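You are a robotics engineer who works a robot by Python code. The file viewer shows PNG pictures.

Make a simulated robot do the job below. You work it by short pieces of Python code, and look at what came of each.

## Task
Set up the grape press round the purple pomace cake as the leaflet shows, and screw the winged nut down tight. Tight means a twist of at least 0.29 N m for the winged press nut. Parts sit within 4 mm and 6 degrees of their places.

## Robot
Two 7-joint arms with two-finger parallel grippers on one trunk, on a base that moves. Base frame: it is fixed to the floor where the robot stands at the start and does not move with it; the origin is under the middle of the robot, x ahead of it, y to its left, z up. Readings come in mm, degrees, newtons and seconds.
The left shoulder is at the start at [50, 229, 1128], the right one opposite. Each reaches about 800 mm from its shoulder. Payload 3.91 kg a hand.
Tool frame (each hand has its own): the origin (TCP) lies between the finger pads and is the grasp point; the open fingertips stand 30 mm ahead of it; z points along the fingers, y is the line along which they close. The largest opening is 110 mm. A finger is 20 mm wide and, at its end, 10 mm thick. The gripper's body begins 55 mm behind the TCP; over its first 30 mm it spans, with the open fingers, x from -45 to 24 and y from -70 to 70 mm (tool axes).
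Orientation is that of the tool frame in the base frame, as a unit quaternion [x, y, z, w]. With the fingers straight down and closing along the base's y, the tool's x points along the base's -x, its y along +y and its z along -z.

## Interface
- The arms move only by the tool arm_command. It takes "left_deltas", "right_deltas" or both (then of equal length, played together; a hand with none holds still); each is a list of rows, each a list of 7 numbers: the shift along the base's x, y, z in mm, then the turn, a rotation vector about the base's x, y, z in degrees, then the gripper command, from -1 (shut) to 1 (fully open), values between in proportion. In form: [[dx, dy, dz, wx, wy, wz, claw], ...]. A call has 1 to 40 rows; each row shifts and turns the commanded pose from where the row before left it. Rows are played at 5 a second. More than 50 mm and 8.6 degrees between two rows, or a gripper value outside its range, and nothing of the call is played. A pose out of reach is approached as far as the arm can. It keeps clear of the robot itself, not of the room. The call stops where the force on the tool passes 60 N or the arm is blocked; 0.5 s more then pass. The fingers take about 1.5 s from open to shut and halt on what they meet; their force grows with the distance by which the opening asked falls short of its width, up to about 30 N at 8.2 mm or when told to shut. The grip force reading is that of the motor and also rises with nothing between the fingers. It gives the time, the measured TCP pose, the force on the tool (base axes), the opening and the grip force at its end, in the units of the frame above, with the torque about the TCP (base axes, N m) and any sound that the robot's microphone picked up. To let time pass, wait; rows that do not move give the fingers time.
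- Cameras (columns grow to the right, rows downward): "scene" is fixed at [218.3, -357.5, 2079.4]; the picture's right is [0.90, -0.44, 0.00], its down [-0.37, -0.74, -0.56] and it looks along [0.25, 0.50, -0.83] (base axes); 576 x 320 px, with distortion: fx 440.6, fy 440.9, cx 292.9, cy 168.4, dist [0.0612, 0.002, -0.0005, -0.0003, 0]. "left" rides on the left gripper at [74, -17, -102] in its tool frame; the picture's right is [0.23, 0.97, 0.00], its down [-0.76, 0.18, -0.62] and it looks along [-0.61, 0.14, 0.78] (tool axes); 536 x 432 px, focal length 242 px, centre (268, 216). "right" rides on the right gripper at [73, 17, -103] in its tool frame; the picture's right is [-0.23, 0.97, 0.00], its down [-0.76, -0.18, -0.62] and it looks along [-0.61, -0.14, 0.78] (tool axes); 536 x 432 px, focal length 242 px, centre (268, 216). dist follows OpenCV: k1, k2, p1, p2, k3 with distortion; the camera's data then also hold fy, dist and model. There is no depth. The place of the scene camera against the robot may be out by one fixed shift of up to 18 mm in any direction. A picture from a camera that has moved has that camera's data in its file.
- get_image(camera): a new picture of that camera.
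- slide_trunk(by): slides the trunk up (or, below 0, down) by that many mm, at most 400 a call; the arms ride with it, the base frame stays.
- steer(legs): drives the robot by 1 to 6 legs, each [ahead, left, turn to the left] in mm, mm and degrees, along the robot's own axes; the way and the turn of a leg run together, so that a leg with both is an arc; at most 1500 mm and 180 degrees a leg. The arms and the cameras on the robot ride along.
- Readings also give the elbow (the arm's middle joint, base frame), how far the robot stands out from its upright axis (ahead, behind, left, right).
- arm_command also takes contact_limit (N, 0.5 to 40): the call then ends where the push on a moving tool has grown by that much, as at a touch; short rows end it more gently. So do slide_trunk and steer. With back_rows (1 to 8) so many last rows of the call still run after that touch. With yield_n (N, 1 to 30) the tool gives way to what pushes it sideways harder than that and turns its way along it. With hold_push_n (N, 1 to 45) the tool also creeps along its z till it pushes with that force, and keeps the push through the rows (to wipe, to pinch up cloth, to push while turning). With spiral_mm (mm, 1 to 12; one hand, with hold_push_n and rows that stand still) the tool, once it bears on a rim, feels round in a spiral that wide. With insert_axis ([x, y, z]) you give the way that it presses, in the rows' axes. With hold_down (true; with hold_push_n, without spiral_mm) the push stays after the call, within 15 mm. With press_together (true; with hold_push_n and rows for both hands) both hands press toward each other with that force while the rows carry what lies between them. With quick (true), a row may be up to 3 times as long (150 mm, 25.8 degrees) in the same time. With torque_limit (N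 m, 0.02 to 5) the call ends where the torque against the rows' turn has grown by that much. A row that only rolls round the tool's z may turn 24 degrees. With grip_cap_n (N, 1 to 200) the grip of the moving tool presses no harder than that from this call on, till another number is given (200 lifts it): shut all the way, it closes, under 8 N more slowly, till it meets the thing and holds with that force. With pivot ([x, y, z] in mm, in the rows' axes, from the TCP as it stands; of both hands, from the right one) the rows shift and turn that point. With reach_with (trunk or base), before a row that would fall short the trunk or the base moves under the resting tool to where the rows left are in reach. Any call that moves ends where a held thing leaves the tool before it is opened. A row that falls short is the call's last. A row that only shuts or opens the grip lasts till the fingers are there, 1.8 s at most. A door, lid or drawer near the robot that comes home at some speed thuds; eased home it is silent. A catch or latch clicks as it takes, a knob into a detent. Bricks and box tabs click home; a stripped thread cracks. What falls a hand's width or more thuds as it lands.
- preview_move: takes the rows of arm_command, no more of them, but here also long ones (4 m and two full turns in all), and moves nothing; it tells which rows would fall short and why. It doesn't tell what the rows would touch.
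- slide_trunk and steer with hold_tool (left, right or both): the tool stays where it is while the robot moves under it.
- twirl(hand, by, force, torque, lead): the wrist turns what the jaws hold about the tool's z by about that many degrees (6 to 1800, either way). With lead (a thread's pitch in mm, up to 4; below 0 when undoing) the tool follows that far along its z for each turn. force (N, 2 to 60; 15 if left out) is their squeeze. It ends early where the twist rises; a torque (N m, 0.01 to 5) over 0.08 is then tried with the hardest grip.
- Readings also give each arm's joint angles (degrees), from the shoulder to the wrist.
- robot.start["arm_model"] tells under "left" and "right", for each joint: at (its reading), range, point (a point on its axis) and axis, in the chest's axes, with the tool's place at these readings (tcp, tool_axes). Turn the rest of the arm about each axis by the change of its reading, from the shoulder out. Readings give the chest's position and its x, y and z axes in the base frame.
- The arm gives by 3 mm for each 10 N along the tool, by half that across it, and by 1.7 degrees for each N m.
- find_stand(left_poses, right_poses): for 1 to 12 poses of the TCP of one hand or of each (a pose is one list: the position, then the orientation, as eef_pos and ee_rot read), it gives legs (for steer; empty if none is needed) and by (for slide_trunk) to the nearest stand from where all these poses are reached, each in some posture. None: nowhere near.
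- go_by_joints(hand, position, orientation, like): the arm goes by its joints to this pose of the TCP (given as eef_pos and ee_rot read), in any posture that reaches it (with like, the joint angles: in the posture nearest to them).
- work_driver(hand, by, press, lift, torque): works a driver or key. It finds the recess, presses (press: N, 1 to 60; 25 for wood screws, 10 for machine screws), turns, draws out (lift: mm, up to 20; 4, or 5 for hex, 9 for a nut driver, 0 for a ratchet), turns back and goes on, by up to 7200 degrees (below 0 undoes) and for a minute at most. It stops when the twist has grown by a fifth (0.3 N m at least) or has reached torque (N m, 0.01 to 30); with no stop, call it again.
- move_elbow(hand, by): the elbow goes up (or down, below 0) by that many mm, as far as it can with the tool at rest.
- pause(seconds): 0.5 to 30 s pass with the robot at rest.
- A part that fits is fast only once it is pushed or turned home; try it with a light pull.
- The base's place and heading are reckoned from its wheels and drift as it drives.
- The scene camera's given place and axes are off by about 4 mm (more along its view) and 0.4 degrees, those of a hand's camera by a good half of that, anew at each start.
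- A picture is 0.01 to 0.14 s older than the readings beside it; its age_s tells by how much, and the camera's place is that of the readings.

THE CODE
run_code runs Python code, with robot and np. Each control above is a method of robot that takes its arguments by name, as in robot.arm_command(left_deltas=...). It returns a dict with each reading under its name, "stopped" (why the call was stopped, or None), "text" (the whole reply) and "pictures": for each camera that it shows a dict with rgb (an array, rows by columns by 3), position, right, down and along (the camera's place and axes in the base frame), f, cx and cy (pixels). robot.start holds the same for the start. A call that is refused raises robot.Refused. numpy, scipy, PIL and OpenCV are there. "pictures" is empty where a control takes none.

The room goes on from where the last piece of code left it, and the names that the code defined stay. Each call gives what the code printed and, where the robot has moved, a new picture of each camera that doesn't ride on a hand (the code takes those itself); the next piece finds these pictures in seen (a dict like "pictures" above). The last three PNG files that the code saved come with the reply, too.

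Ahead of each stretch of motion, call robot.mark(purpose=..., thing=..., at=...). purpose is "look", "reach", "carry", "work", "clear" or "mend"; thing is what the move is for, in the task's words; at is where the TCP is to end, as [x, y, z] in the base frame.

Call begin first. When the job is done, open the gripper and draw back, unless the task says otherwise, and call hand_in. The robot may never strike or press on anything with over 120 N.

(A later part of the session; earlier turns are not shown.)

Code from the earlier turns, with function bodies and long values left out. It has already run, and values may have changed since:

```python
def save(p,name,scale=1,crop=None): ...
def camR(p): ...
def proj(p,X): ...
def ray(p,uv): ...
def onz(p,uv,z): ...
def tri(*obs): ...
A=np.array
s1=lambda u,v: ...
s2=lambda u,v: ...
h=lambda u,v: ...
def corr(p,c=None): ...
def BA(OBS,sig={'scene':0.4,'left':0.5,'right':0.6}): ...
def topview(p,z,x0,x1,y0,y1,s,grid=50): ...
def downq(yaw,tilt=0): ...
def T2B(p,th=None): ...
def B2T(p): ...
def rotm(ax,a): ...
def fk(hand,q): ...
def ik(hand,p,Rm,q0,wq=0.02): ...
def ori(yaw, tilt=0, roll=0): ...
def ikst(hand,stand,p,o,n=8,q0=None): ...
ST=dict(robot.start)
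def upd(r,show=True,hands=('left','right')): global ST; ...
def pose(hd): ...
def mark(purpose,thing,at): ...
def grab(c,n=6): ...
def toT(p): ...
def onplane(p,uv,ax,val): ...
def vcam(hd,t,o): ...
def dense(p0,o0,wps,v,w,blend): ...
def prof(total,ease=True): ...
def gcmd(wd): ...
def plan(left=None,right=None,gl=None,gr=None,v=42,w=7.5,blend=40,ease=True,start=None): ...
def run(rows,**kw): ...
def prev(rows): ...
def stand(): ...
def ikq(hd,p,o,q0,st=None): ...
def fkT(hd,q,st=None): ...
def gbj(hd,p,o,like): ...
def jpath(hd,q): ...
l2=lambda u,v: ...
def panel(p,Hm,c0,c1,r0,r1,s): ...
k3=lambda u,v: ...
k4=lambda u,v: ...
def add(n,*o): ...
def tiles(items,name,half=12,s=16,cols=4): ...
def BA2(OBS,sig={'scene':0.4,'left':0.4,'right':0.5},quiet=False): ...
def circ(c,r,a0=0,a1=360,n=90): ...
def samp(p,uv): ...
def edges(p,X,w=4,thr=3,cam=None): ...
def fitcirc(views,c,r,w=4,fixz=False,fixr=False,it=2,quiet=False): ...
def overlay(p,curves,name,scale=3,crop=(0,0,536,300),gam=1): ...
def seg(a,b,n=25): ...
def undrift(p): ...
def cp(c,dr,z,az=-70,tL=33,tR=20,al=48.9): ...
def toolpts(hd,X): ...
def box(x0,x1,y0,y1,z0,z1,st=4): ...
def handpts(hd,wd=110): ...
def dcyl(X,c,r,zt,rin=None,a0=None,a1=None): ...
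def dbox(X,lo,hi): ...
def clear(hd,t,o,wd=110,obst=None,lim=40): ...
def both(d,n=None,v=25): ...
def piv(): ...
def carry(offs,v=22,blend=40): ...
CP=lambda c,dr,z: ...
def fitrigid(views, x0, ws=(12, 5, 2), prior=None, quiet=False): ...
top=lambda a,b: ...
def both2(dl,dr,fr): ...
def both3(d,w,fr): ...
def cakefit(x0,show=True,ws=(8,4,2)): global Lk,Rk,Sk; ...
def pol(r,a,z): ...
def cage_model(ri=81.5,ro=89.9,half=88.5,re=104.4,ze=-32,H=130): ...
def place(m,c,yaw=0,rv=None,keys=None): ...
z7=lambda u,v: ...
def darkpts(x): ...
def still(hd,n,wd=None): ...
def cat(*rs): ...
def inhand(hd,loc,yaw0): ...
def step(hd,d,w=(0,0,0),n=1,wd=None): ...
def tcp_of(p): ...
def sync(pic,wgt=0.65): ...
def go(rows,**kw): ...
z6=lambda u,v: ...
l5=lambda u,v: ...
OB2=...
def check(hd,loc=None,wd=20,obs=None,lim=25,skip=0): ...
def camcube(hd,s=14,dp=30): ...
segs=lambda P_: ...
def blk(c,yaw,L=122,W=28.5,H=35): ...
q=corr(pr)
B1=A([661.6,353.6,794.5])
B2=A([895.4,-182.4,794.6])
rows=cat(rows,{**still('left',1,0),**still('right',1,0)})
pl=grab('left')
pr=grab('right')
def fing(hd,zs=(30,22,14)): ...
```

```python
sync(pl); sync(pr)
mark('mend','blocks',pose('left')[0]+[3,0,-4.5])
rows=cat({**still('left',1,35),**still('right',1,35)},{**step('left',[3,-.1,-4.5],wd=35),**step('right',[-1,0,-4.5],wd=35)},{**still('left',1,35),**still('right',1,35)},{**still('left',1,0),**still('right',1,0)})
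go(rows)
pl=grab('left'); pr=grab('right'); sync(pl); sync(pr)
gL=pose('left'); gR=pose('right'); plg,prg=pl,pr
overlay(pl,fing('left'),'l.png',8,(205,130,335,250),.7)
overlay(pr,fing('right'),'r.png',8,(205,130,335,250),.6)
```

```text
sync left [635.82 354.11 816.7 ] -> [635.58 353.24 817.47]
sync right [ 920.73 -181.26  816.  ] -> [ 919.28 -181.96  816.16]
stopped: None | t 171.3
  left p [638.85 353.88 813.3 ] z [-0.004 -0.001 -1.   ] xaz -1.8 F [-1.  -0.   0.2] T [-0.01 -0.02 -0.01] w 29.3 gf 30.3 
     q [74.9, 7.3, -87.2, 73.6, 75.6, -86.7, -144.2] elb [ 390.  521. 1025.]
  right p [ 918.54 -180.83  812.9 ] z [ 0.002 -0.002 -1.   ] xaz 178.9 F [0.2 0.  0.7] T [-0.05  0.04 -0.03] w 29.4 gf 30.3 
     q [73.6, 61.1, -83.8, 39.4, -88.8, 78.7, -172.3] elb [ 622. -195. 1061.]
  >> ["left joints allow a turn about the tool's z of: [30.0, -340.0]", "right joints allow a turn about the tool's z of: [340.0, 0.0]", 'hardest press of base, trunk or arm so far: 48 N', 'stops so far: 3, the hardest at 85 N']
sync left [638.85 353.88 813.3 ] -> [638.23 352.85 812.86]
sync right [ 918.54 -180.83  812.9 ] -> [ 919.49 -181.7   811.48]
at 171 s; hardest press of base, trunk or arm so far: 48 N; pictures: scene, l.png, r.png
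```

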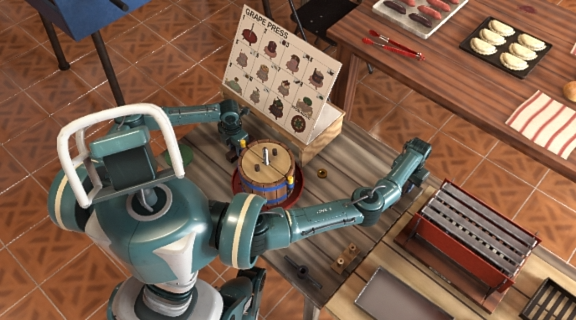

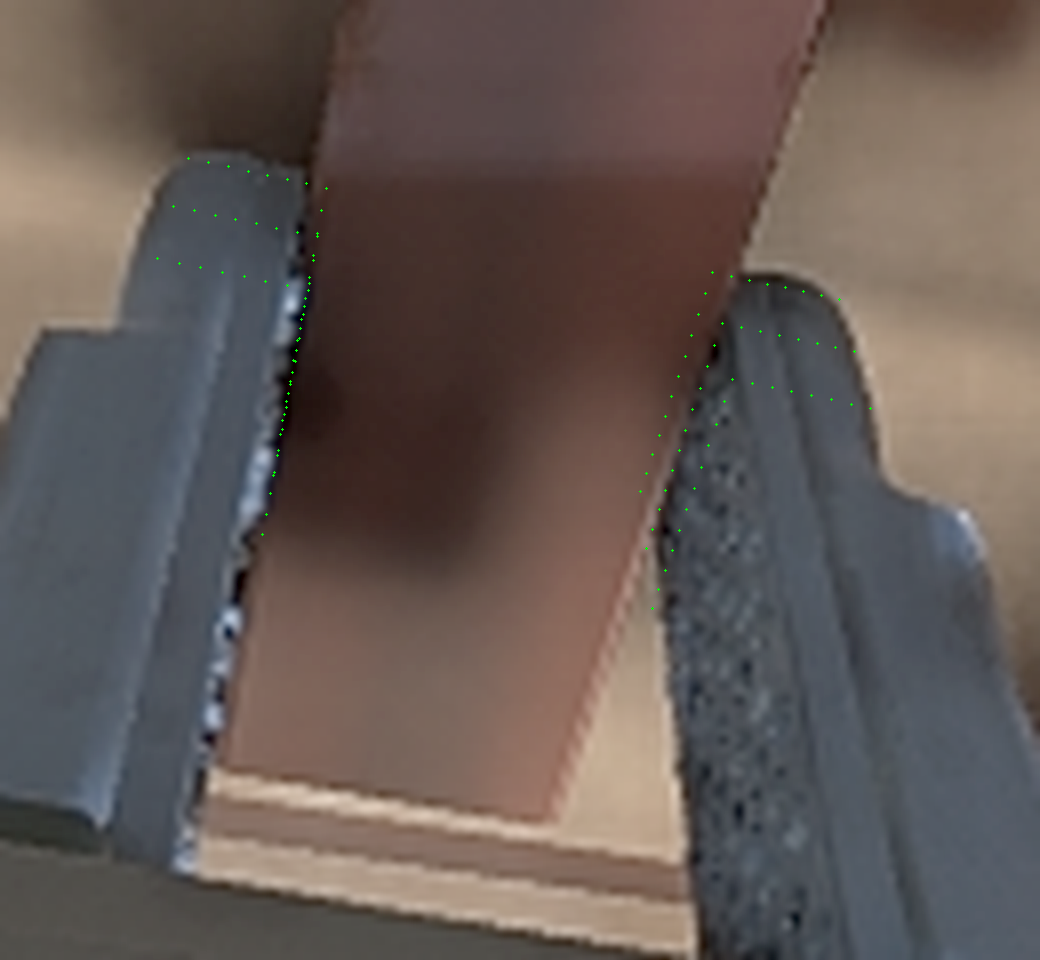

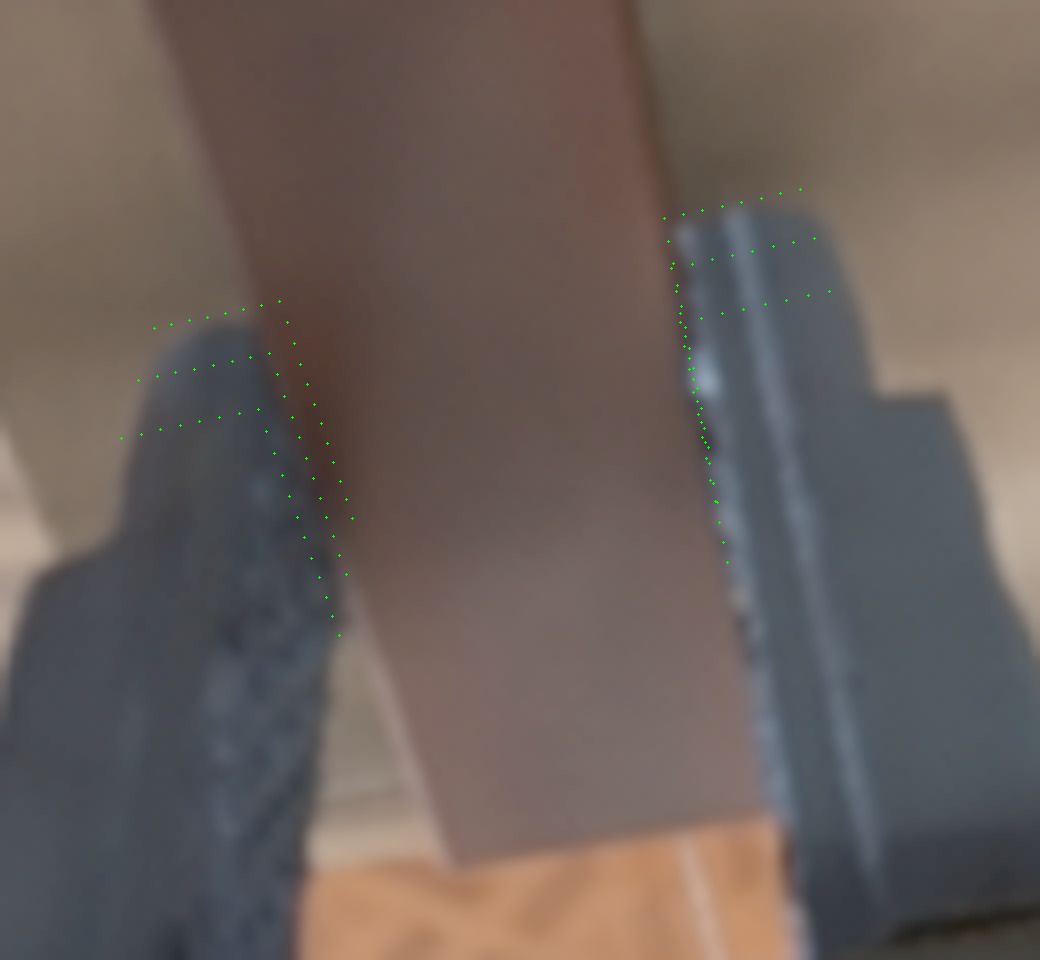

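```python
def inhand(pic,uv,zt):
    t,o=tcp_of(pic); q=corr(pic); c=o.inv().apply(q['position']-t); d=o.inv().apply(ray(q,uv)); return c+d*(zt-c[2])/d[2]
k8=lambda a,b,x0=205,y0=130:(x0+a/8,y0+b/8)
print([inhand(pl,k8(*a),22) for a in[(212,766),(552,822),(828,0),(335,0)]])
print([inhand(pr,k8(*a),21.5) for a in[(445,868),(770,815),(140,0),(640,0)]])
locL=box(22.5-63,22.5+63,-15,15,21,53.5)
oL=ori(0,0,180); oRb=ori(0,0)
rows=plan(left=[(gL[0]+[-3,0,60],gL[1],20),([612,335,1016],oL,45),([586,210,1012],oL)],right=[(gR[0]+[-3,0,60],gR[1],20),([740,-10,1005],ori(-1,0))],v=26)
check('left',locL,wd=30,skip=4); prev(rows)
print(ikq('right',[633,137,976],oRb,ST['right_joint angles']),ikq('left',[588,197,976],oL,ST['left_joint angles']))
```

```text
[array([-40.07, -15.24,  22.  ]), array([-39.75,  14.51,  22.  ]), array([33.63, 14.45, 22.  ]), array([ 26.45, -16.32,  22.  ])]
[array([-42.07, -14.82,  21.5 ]), array([-42.32,  14.02,  21.5 ]), array([ 36.29, -15.06,  21.5 ]), array([29.07, 15.96, 21.5 ])]
{'body-pinL': (14, [632.0, 351.0, 890.0]), 'load-pinL': (15, [596.0, 257.0, 1014.0]), 'fing-spindle': (14, [586.0, 210.0, 1012.0]), 'load-spindle': (20, [586.0, 210.0, 1012.0])}
15 rows; every row is in reach
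(array([ 93.,  55., -82., 121., -83.,  98., -84.]), np.float64(0.0), array([ 644., -160., 1120.])) (array([  89.,   -9.,  -78.,   83.,   87., -102., -117.]), np.float64(0.0), array([ 435.,  448., 1104.]))
at 171 s; hardest press of base, trunk or arm so far: 48 N; pictures: scene
```

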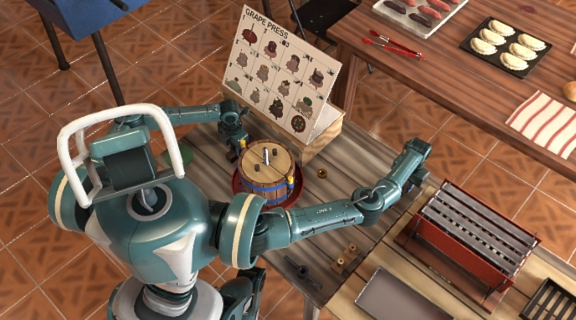

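```python
rows=plan(left=[(gL[0]+[-3,3,60],gL[1],20),([612,352,1018],oL,45),([586,210,1010],oL)],right=[(gR[0]+[-3,0,60],gR[1],20),([760,-30,970],ori(-1,0))],v=25)
check('left',locL,wd=30,skip=4)
mark('carry','blocks',[586,210,1010])
go(rows); print(stand())
pl=grab('left'); pr=grab('right'); sync(pl); sync(pr)
save(pl,'l.png',3,(100,0,500,300)); save(pr,'r.png',2)
```

```text
{'body-pinL': (18, [633.0, 355.0, 888.0]), 'load-pinL': (14, [594.0, 256.0, 1013.0]), 'fing-spindle': (13, [586.0, 210.0, 1010.0]), 'load-spindle': (20, [586.0, 210.0, 1010.0])}
stopped: None | t 174.8
  left p [ 586.57  209.71 1008.2 ] z [ 0.006  0.001 -1.   ] xaz 0.3 F [-0.2  0.4 -1.4] T [0.02 0.03 0.  ] w 29.3 gf 30.5 
     q [96.2, -6.1, -79.0, 83.5, 94.7, -100.6, -117.8] elb [ 429.  460. 1142.]
  right p [761.89 -30.35 972.5 ] z [ 0.001  0.004 -1.   ] xaz 179.2 F [ 0.9 -0.5 -1.2] T [ 0.01 -0.03 -0.01] w 29.4 gf 30.3 
     q [88.0, 77.3, -77.2, 103.5, -87.8, 100.5, -124.2] elb [ 574. -260. 1106.]
  >> ["left joints allow a turn about the tool's z of: [50.0, -320.0]", "right joints allow a turn about the tool's z of: [290.0, -40.0]", 'hardest press of base, trunk or arm so far: 48 N', 'stops so far: 3, the hardest at 85 N']
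[np.float64(203.79551420959655), np.float64(135.64736778885955), 28.700000000000003, np.float64(1103.6999999999998)]
sync left [ 586.57  209.71 1008.2 ] -> [ 586.76  209.56 1009.26]
sync right [761.89 -30.35 972.5 ] -> [762.49 -31.31 971.6 ]
at 175 s; hardest press of base, trunk or arm so far: 48 N; pictures: scene, l.png, r.png
```

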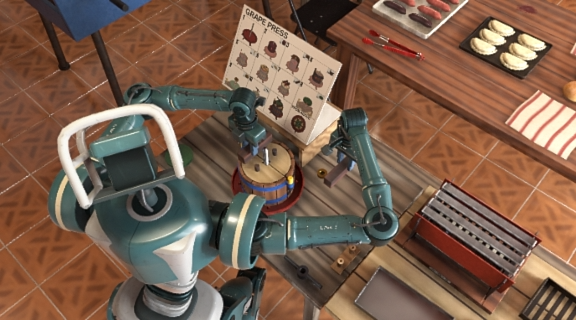

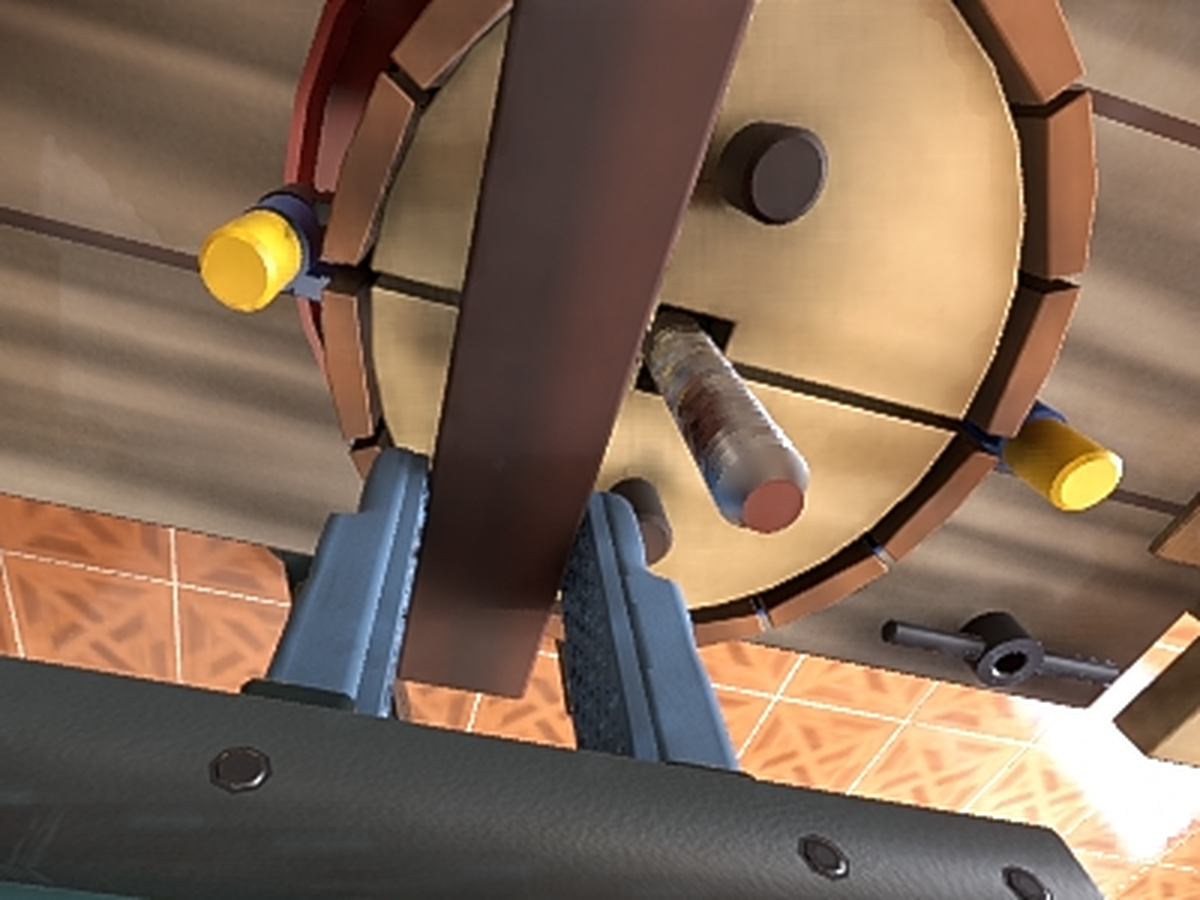

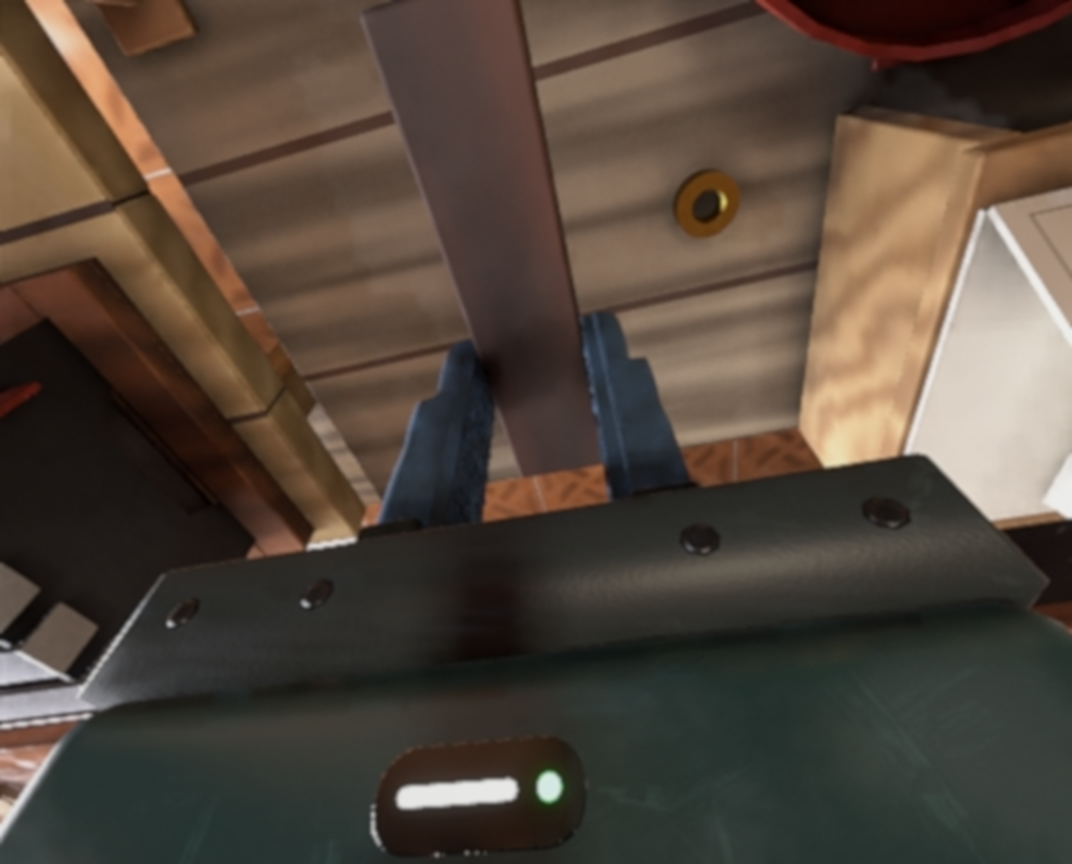

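```python
pW1=pr; pB1=pl
q=corr(pl); K=lambda a,b:(100+a/3,b/3)
print('tcp',tcp_of(pl)[0])
print('top',onz(q,K(772,506),1002.6)); 
x=fitcirc([(pl,0,360)],onz(q,K(772,506),1002.6),5,2,fixz=True)
x=fitcirc([(pl,0,360)],onz(q,K(787,177),948),8,2,fixz=True)
print('near knob',onz(q,K(645,537),948))
print('seam',[onz(q,K(*a),922.5).round(1) for a in[(378,279),(457,298),(740,371),(958,426)]])
print('notch',[onz(q,K(*a),922.5).round(1) for a in[(735,322),(662,303),(636,388)]])
x=fitcirc([(pl,-170,-20),(pl,60,120)],[612,167,922.5],78,3,fixz=True)
print('pins',onz(q,K(235,272),944),onz(q,K(1088,481),944))
overlay(pl,[circ(x[:3],x[3]),circ([x[0]-40,x[1],948],8),circ([x[0]+40,x[1],948],8),circ([x[0],x[1],1002.6],5),circ([x[0],x[1],922.5],8)],'l.png',3,(100,0,500,300))
print([inhand(pl,K(*a),22) for a in[(400,678),(522,698),(753,0),(510,0)]])
```

```text
tcp [ 586.86  209.48 1009.84]
top [ 612.21  168.35 1002.6 ]
circle [ 612.06  168.06 1002.6     5.03] n 72 med 0.06
circle [654.3  169.33 948.     7.98] n 70 med 0.09
near knob [574.31 168.09 948.  ]
seam [array([613. , 245.5, 922.5]), array([613.2, 226.4, 922.5]), array([612.9, 152.4, 922.5]), array([613. ,  89.1, 922.5])]
notch [array([623.6, 158.6, 922.5]), array([623.6, 177.7, 922.5]), array([602.7, 176.9, 922.5])]
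circle [612.42 167.56 922.5   79.11] n 40 med 0.27
pins [612.38 272.61 944.  ] [612.94  64.09 944.  ]
[array([-40.01, -14.  ,  22.  ]), array([-39.67,  14.49,  22.  ]), array([84.6 , 13.98, 22.  ]), array([ 77.55, -16.31,  22.  ])]
at 175 s; hardest press of base, trunk or arm so far: 48 N; pictures: l.png
```

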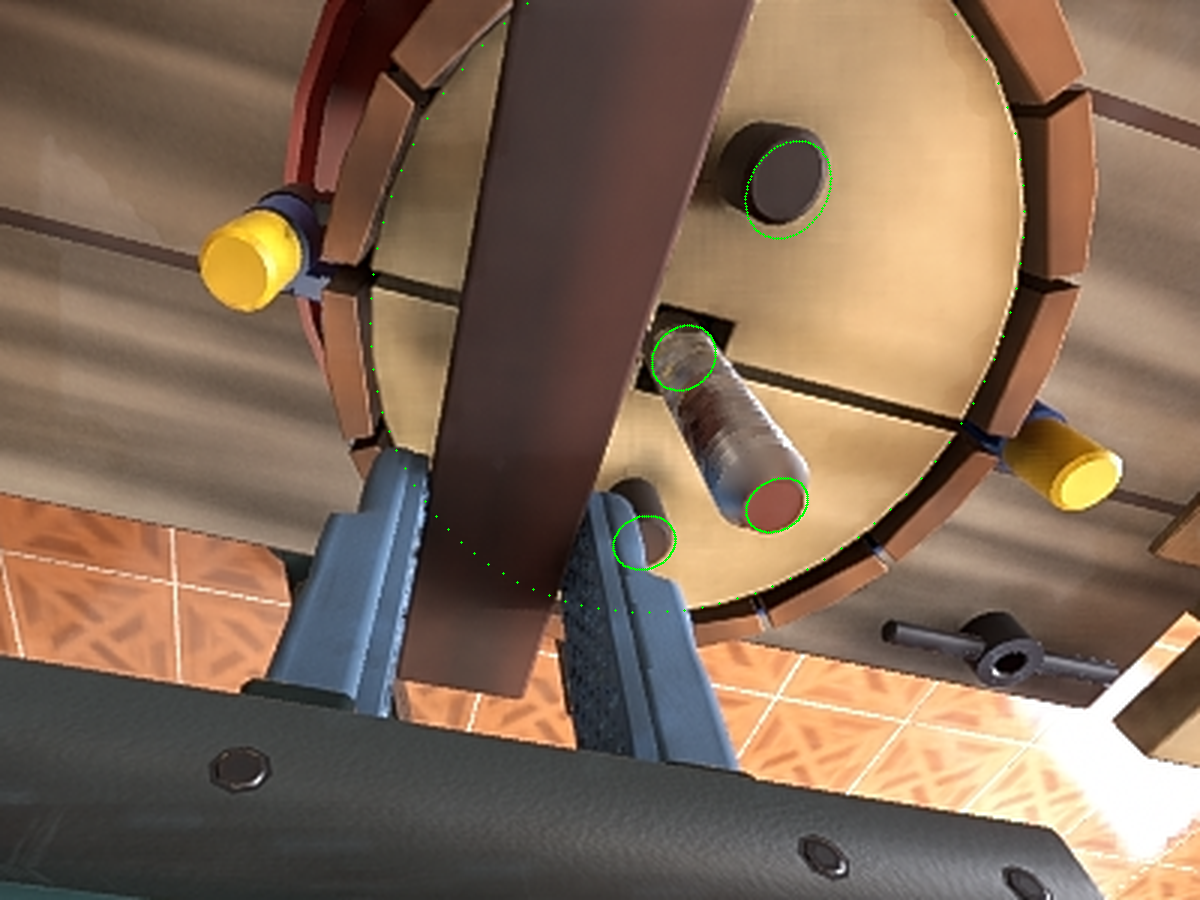

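```python
t0=tcp_of(pl)[0]; p=pose('left')[0]; d=A([589.6,198.5,0])-A([t0[0],t0[1],0]); tg=p+d
mark('carry','block',[tg[0],tg[1],976])
rows=plan(left=[([tg[0],tg[1],998],oL,6),([tg[0],tg[1],970],oL)],v=5,ease=False)
r=go(rows,contact_limit=3)
pl=grab('left'); sync(pl); save(pl,'l.png',3,(100,0,500,300))
```

```text
stopped: stopped in row 9 (left hand): the force on the tool changed by as much as was asked; the commanded pose now lies on the row's line, as far along as the tool got | t 177.1
  left p [588.08 198.8  980.6 ] z [ 0.001  0.004 -1.   ] xaz -0.2 F [-0.8 -0.  -0.9] T [ 0.01  0.03 -0.01] w 29.3 gf 30.5 
     q [93.7, -7.7, -81.6, 83.0, 92.6, -98.5, -117.8] elb [ 432.  450. 1126.]
  >> ["left joints allow a turn about the tool's z of: [50.0, -290.0]", 'hardest press of base, trunk or arm so far: 48 N', 'stops so far: 3, the hardest at 85 N', "stopped in row 9 (left hand): the force on the tool changed by as much as was asked; the commanded pose now lies on the row's line, as far along as the tool got"]
sync left [588.08 198.8  980.6 ] -> [588.24 198.67 980.82]
at 177 s; hardest press of base, trunk or arm so far: 48 N; pictures: scene, l.png
```

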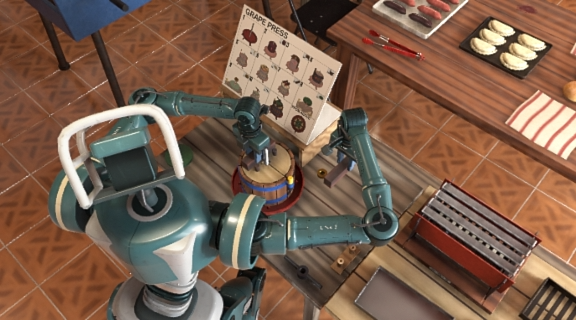

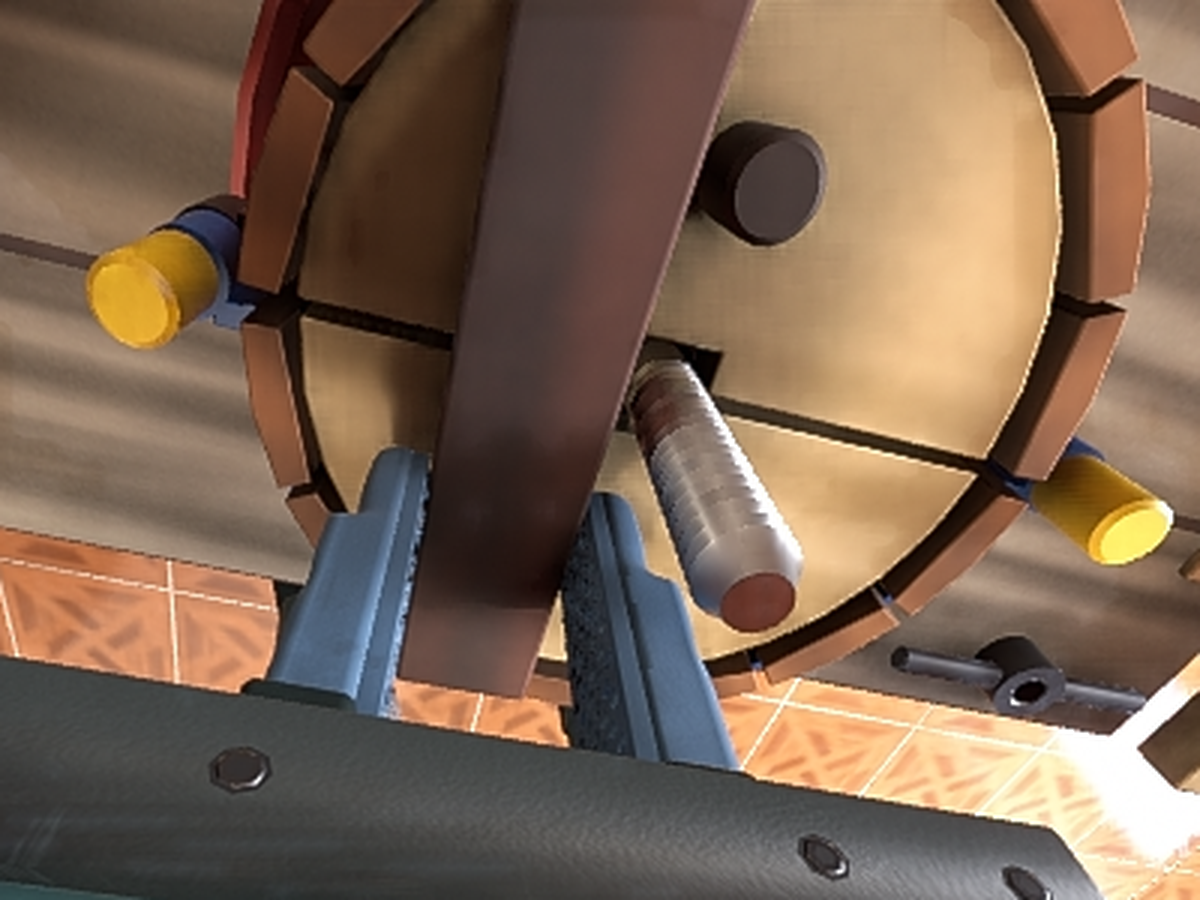

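```python
pB2=pl; q=corr(pl); q1=corr(pB1)
print('tcp',tcp_of(pl)[0])
print('top',tri((q,K(757,602)),(q1,K(772,506))))
print('knob',tri((q,K(777,190)),(q1,K(787,177))))
print('pinL',tri((q,K(130,303)),(q1,K(235,272))),'pinR',tri((q,K(1133,534)),(q1,K(1088,481))))
print('notch',tri((q,K(722,352)),(q1,K(735,322))))
print('seamR',tri((q,K(977,472)),(q1,K(956,434))),'seamL',tri((q,K(303,315)),(q1,K(373,288))))
x=fitcirc([(pl,0,360)],onz(q,K(757,602),1002.6),5,2,fixz=True)
x=fitcirc([(pl,0,360)],onz(q,K(777,190),948),8,2,fixz=True)
print('seam',[onz(q,K(*a),922.5).round(1) for a in[(303,315),(977,472),(450,338),(720,406)]],[onz(q1,K(*a),922.5).round(1) for a in[(373,288),(956,434)]])
```

```text
tcp [588.32 198.6  980.93]
top (array([ 613.34,  169.5 , 1005.34]), [array([-0.6, -0.1]), array([0.5, 0.1])])
knob (array([654.6 , 172.58, 959.91]), [array([-0.6, -0.6]), array([0.5, 0.5])])
pinL (array([610.88, 273.99, 938.88]), [array([-0.2, -0.3]), array([0.1, 0.3])]) pinR (array([615.35,  72.92, 953.24]), [array([ 0., -0.]), array([-0.,  0.])])
notch (array([624.49, 160.16, 927.83]), [array([-0.4, -0.2]), array([0.4, 0.2])])
seamR (array([610.82,  87.77, 921.97]), [array([-0.1,  0. ]), array([ 0.1, -0. ])]) seamL (array([609.49, 246.89, 917.77]), [array([-0.1, -0.2]), array([0.1, 0.2])])
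circle [ 611.48  167.47 1002.6     5.01] n 72 med 0.04
circle [653.94 168.74 948.     7.99] n 65 med 0.07
seam [array([610.8, 245.9, 922.5]), array([611. ,  88.1, 922.5]), array([613.1, 215.2, 922.5]), array([612.2, 153.8, 922.5])] [array([610.7, 246.4, 922.5]), array([610.9,  88.2, 922.5])]
at 177 s; hardest press of base, trunk or arm so far: 48 N; pictures: none, as the robot has not moved
```

```python
mark('carry','block',pose('left')[0]+[0,0,-2])
r=go(cat(step('left',[0.5,-0.4,-2.2]),still('left',2)))
print(B2T(ST['left_mean force']))
```

```text
stopped: None | t 177.9
  left p [588.73 198.54 979.8 ] z [-0.001  0.004 -1.   ] xaz -0.3 F [-1.1  1.3  4.3] T [-0.05  0.13  0.  ] w 29.3 gf 30.0 
     q [93.6, -7.9, -81.6, 82.6, 92.6, -98.5, -118.2] elb [ 431.  452. 1124.]
  >> ["left joints allow a turn about the tool's z of: [50.0, -290.0]", 'hardest press of base, trunk or arm so far: 48 N', 'stops so far: 3, the hardest at 85 N']
[-1.98  1.25  4.15]
at 178 s; hardest press of base, trunk or arm so far: 48 N; pictures: scene
```

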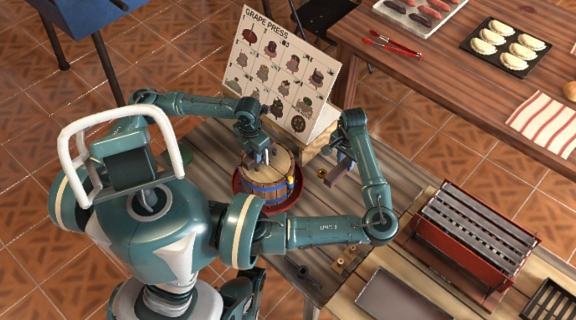

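```python
mark('clear','block',pose('left')[0]+[0,0,18])
rows=cat(step('left',[0,-0.3,1.8]),still('left',1,35.5),step('left',[-0.5,0,5]),step('left',[-0.5,0,13]))
go(rows)
pl=grab('left'); sync(pl); pB3=pl
q=corr(pl)
x=fitcirc([(pl,0,360)],[611.7,167.7,1002.6],5,3,fixz=True)
overlay(pl,[blk([x[0],x[1]+30,956],0,126,30,33)],'l.png',3,(100,0,500,300))
```

```text
stopped: None | t 179.4
  left p [588.38 198.47 997.  ] z [-0.003  0.005 -1.   ] xaz -0.3 F [ 0.5  0.2 -1.2] T [-0.    0.05  0.  ] w 29.3 gf 30.1 
     q [95.2, -8.4, -79.9, 81.5, 93.8, -100.2, -118.4] elb [ 432.  449. 1136.]
  >> ["left joints allow a turn about the tool's z of: [50.0, -290.0]", 'hardest press of base, trunk or arm so far: 48 N', 'stops so far: 3, the hardest at 85 N']
sync left [588.38 198.47 997.  ] -> [589.52 198.34 997.68]
circle [ 611.92  167.85 1002.6     4.99] n 72 med 0.04
at 179 s; hardest press of base, trunk or arm so far: 48 N; pictures: scene, l.png
```

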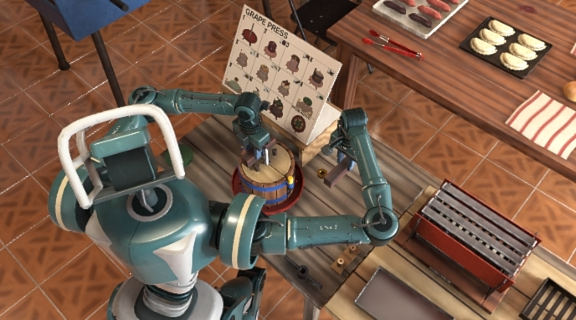

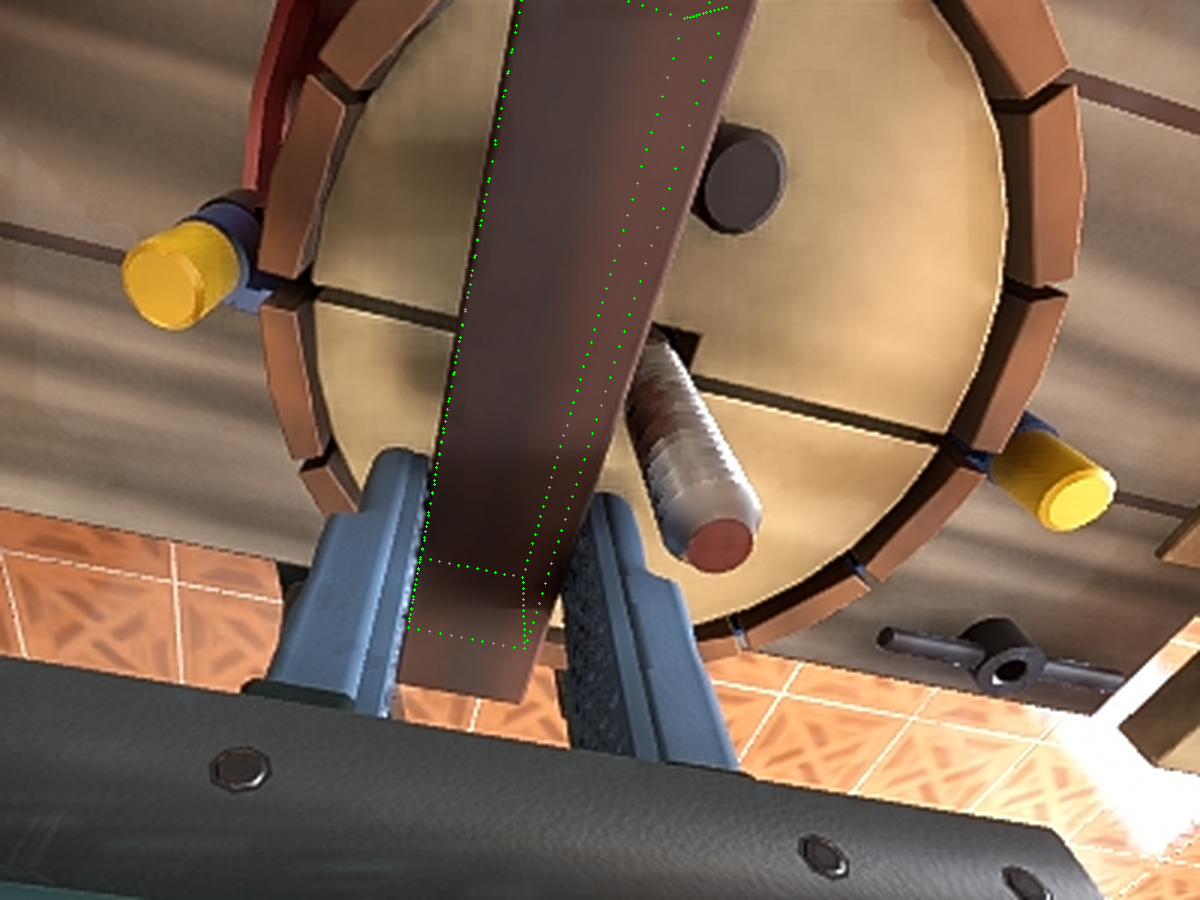

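```python
print([inhand(pl,K(*a),22) for a in[(399,682),(519,703),(757,0),(515,0)]],tcp_of(pl)[0])
mark('mend','block',[589,198,980])
go(cat(step('left',[0.4,-0.3,-12],n=3),step('left',[0,0,-8],n=4)),contact_limit=2.5)
pl=grab('left'); print(tcp_of(pl)[0]); x=fitcirc([(pl,0,360)],[611.7,167.7,1002.6],5,3,fixz=True)
```

```text
[array([-41.27, -14.05,  22.  ]), array([-41.37,  14.19,  22.  ]), array([84.72, 14.48, 22.  ]), array([ 77.7 , -15.68,  22.  ])] [590.14 198.27 998.05]
stopped: stopped in row 7 (left hand): the force on the tool changed by as much as was asked; the commanded pose now lies on the row's line, as far along as the tool got | t 181.4
  left p [587.92 198.11 978.1 ] z [-0.003  0.005 -1.   ] xaz -0.3 F [ 0.8  0.1 -2.1] T [0.01 0.02 0.  ] w 29.3 gf 30.2 
     q [93.3, -8.1, -81.3, 82.6, 92.3, -98.9, -118.0] elb [ 434.  452. 1124.]
  >> ["left joints allow a turn about the tool's z of: [50.0, -290.0]", 'hardest press of base, trunk or arm so far: 48 N', 'stops so far: 3, the hardest at 85 N', "stopped in row 7 (left hand): the force on the tool changed by as much as was asked; the commanded pose now lies on the row's line, as far along as the tool got"]
[589.52 197.26 979.58]
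circle [ 612.52  167.42 1002.6     4.99] n 72 med 0.03
at 181 s; hardest press of base, trunk or arm so far: 48 N; pictures: scene
```

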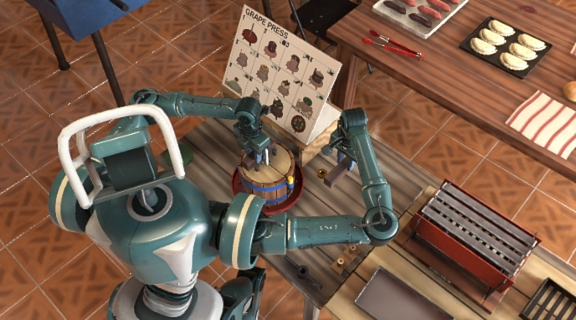

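```python
sync(pl)
mark('clear','block',pose('left')[0]+[0,0,22])
rows=cat(still('left',2,35.5),step('left',[0,0,6],wd=35.5),step('left',[-1,0,16],wd=35.5))
go(rows)
pl=grab('left'); sync(pl); pB3=pl
x=fitcirc([(pl,0,360)],[611.7,167.7,1002.6],5,3,fixz=True)
overlay(pl,[blk([x[0],x[1]+30,956],0,126,30,33)],'l.png',3,(100,0,500,300))
```

```text
sync left [587.92 198.11 978.1 ] -> [588.96 197.56 979.06]
stopped: None | t 182.9
  left p [ 587.49  197.85 1000.6 ] z [ 0.002 -0.    -1.   ] xaz -0.3 F [-0.6 -0.5  0.5] T [0.   0.   0.05] w 35.3 gf 0.0 
     q [95.1, -8.2, -79.1, 82.0, 93.6, -100.5, -118.1] elb [ 431.  448. 1137.]
  >> ["left joints allow a turn about the tool's z of: [50.0, -290.0]", 'hardest press of base, trunk or arm so far: 48 N', 'stops so far: 3, the hardest at 85 N']
sync left [ 587.49  197.85 1000.6 ] -> [ 588.23  197.55 1000.85]
circle [ 612.4   168.23 1002.6     4.97] n 72 med 0.05
at 183 s; hardest press of base, trunk or arm so far: 48 N; pictures: scene, l.png
```

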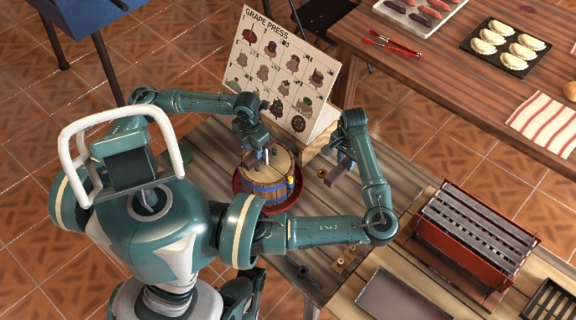

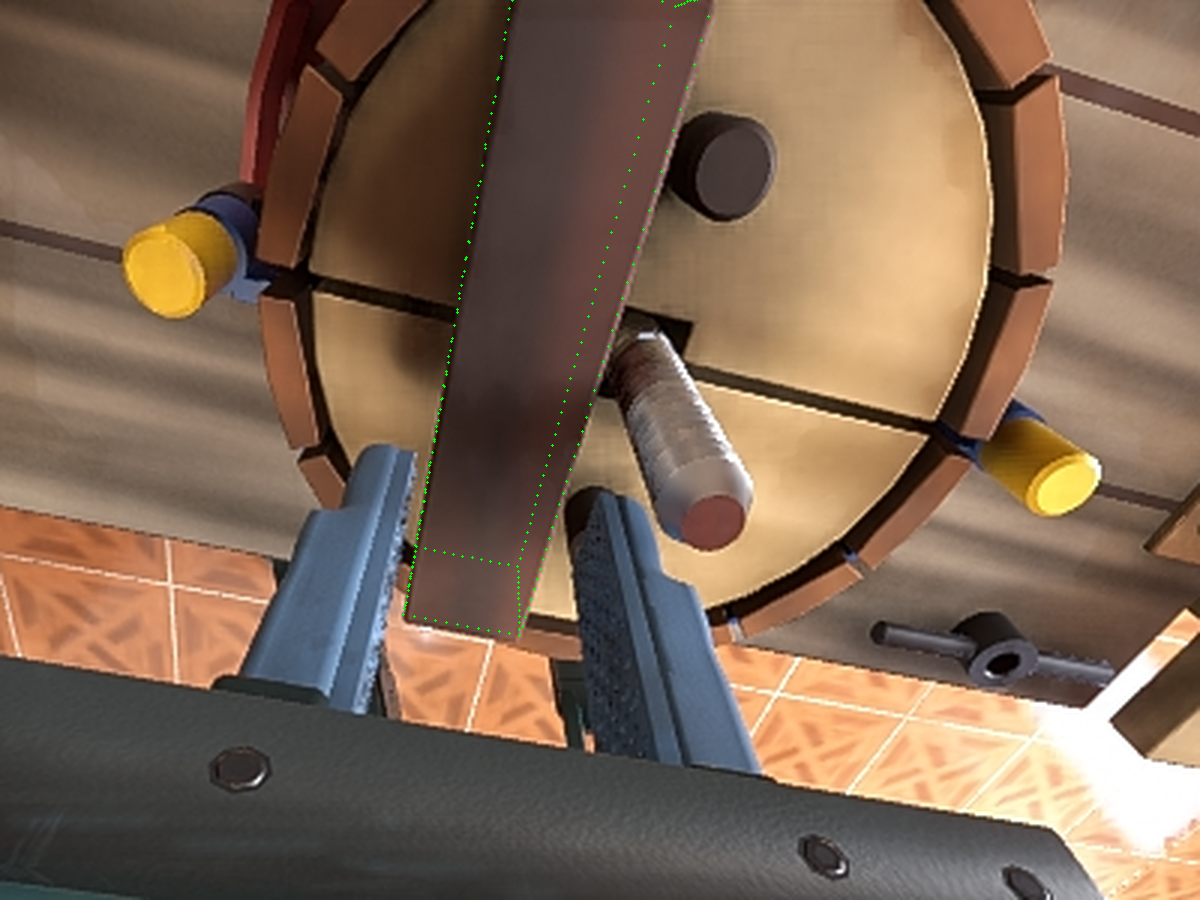

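```python
SP=A([611.5,167.7])
OB2['blk1']=lambda X:dbox(X,[548,182.7,900],[675,212.7,958])
OB2['spindle']=lambda X:dcyl(X,SP,8,1003)
oG=ori(25,0,180); G=A([491,502,770])
locR=box(21-63,21+63,-15,15,21,57)
rows=plan(left=[([570,320,1005],ori(5,0,180),60),([493,498,905],oG,40),([491,502,850],oG)],right=[([715,10,1020],oRb,40),([636,126,1014],oRb)],v=30)
for i,rw in enumerate(rows['left_deltas']):
    if i>=4: rw[6]=1.0
check('left',wd=36,skip=1); check('right',locR,wd=30)
print([ (a.round().tolist(),b.round().tolist()) for a,b in zip(plan.tr['left'][0],plan.tr['right'][0])])
prev(rows);
```

```text
{'fing-spindle': (9, [586.0, 209.0, 1001.0]), 'fing-blk1': (13, [586.0, 209.0, 1001.0])}
{'load-pinR': (14, [663.0, 86.0, 1016.0]), 'fing-spindle': (14, [636.0, 126.0, 1014.0]), 'load-spindle': (19, [636.0, 126.0, 1014.0])}
[([588.0, 198.0, 1001.0], [762.0, -30.0, 972.0]), ([586.0, 209.0, 1001.0], [758.0, -27.0, 976.0]), ([583.0, 232.0, 1002.0], [750.0, -20.0, 984.0]), ([579.0, 262.0, 1003.0], [740.0, -12.0, 994.0]), ([573.0, 291.0, 1002.0], [731.0, -3.0, 1003.0]), ([567.0, 319.0, 997.0], [720.0, 7.0, 1011.0]), ([558.0, 346.0, 989.0], [710.0, 19.0, 1016.0]), ([548.0, 370.0, 977.0], [700.0, 32.0, 1018.0]), ([538.0, 394.0, 963.0], [691.0, 45.0, 1018.0]), ([527.0, 418.0, 950.0], [682.0, 59.0, 1017.0]), ([517.0, 443.0, 936.0], [673.0, 72.0, 1017.0]), ([507.0, 467.0, 923.0], [663.0, 86.0, 1016.0]), ([497.0, 488.0, 905.0], [654.0, 99.0, 1015.0]), ([492.0, 500.0, 879.0], [645.0, 113.0, 1015.0]), ([491.0, 501.0, 860.0], [639.0, 122.0, 1014.0]), ([491.0, 502.0, 850.0], [636.0, 126.0, 1014.0])]
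15 rows; every row is in reach
at 183 s; hardest press of base, trunk or arm so far: 48 N; pictures: scene
```

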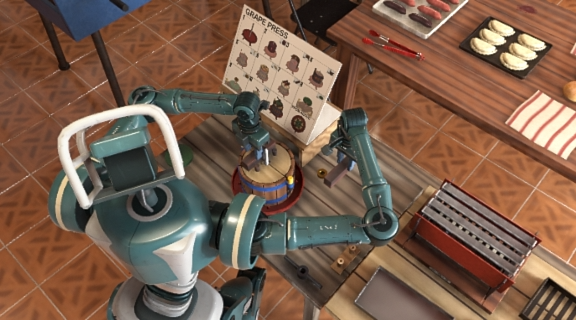

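```python
mark('carry','second block',[636,126,1014])
go(rows); print(stand())
pl=grab('left'); pr=grab('right'); sync(pl); sync(pr); pG1=pl; pR1=pr
overlay(pl,[circ(G,49)],'l.png',3,(70,0,470,300)); save(pr,'r.png',3,(100,0,500,300))
```

```text
stopped: None | t 186.3
  left p [489.58 503.18 849.5 ] z [-0.002 -0.004 -1.   ] xaz 24.8 F [0.3 0.7 0.6] T [-0.01  0.05  0.01] w 109.6 gf 0.1 
     q [79.6, 46.8, -88.9, 109.0, 81.4, -86.2, -121.6] elb [ 228.  656. 1062.]
  right p [ 637.21  126.25 1012.4 ] z [ 0.     0.002 -1.   ] xaz 179.9 F [-0.2  0.3 -1.4] T [ 0.   -0.04  0.01] w 29.4 gf 30.4 
     q [93.2, 55.2, -73.7, 119.7, -78.8, 105.3, -84.8] elb [ 642. -163. 1120.]
  >> ["left joints allow a turn about the tool's z of: [50.0, -290.0]", "right joints allow a turn about the tool's z of: [260.0, -80.0]", 'hardest press of base, trunk or arm so far: 48 N', 'stops so far: 3, the hardest at 85 N']
[np.float64(201.6499767929558), np.float64(134.02050909991488), 28.700000000000003, np.float64(1103.2999999999997)]
sync left [489.58 503.18 849.5 ] -> [490.36 502.87 848.99]
sync right [ 637.21  126.25 1012.4 ] -> [ 637.02  125.84 1012.9 ]
at 186 s; hardest press of base, trunk or arm so far: 48 N; pictures: scene, l.png, r.png
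```

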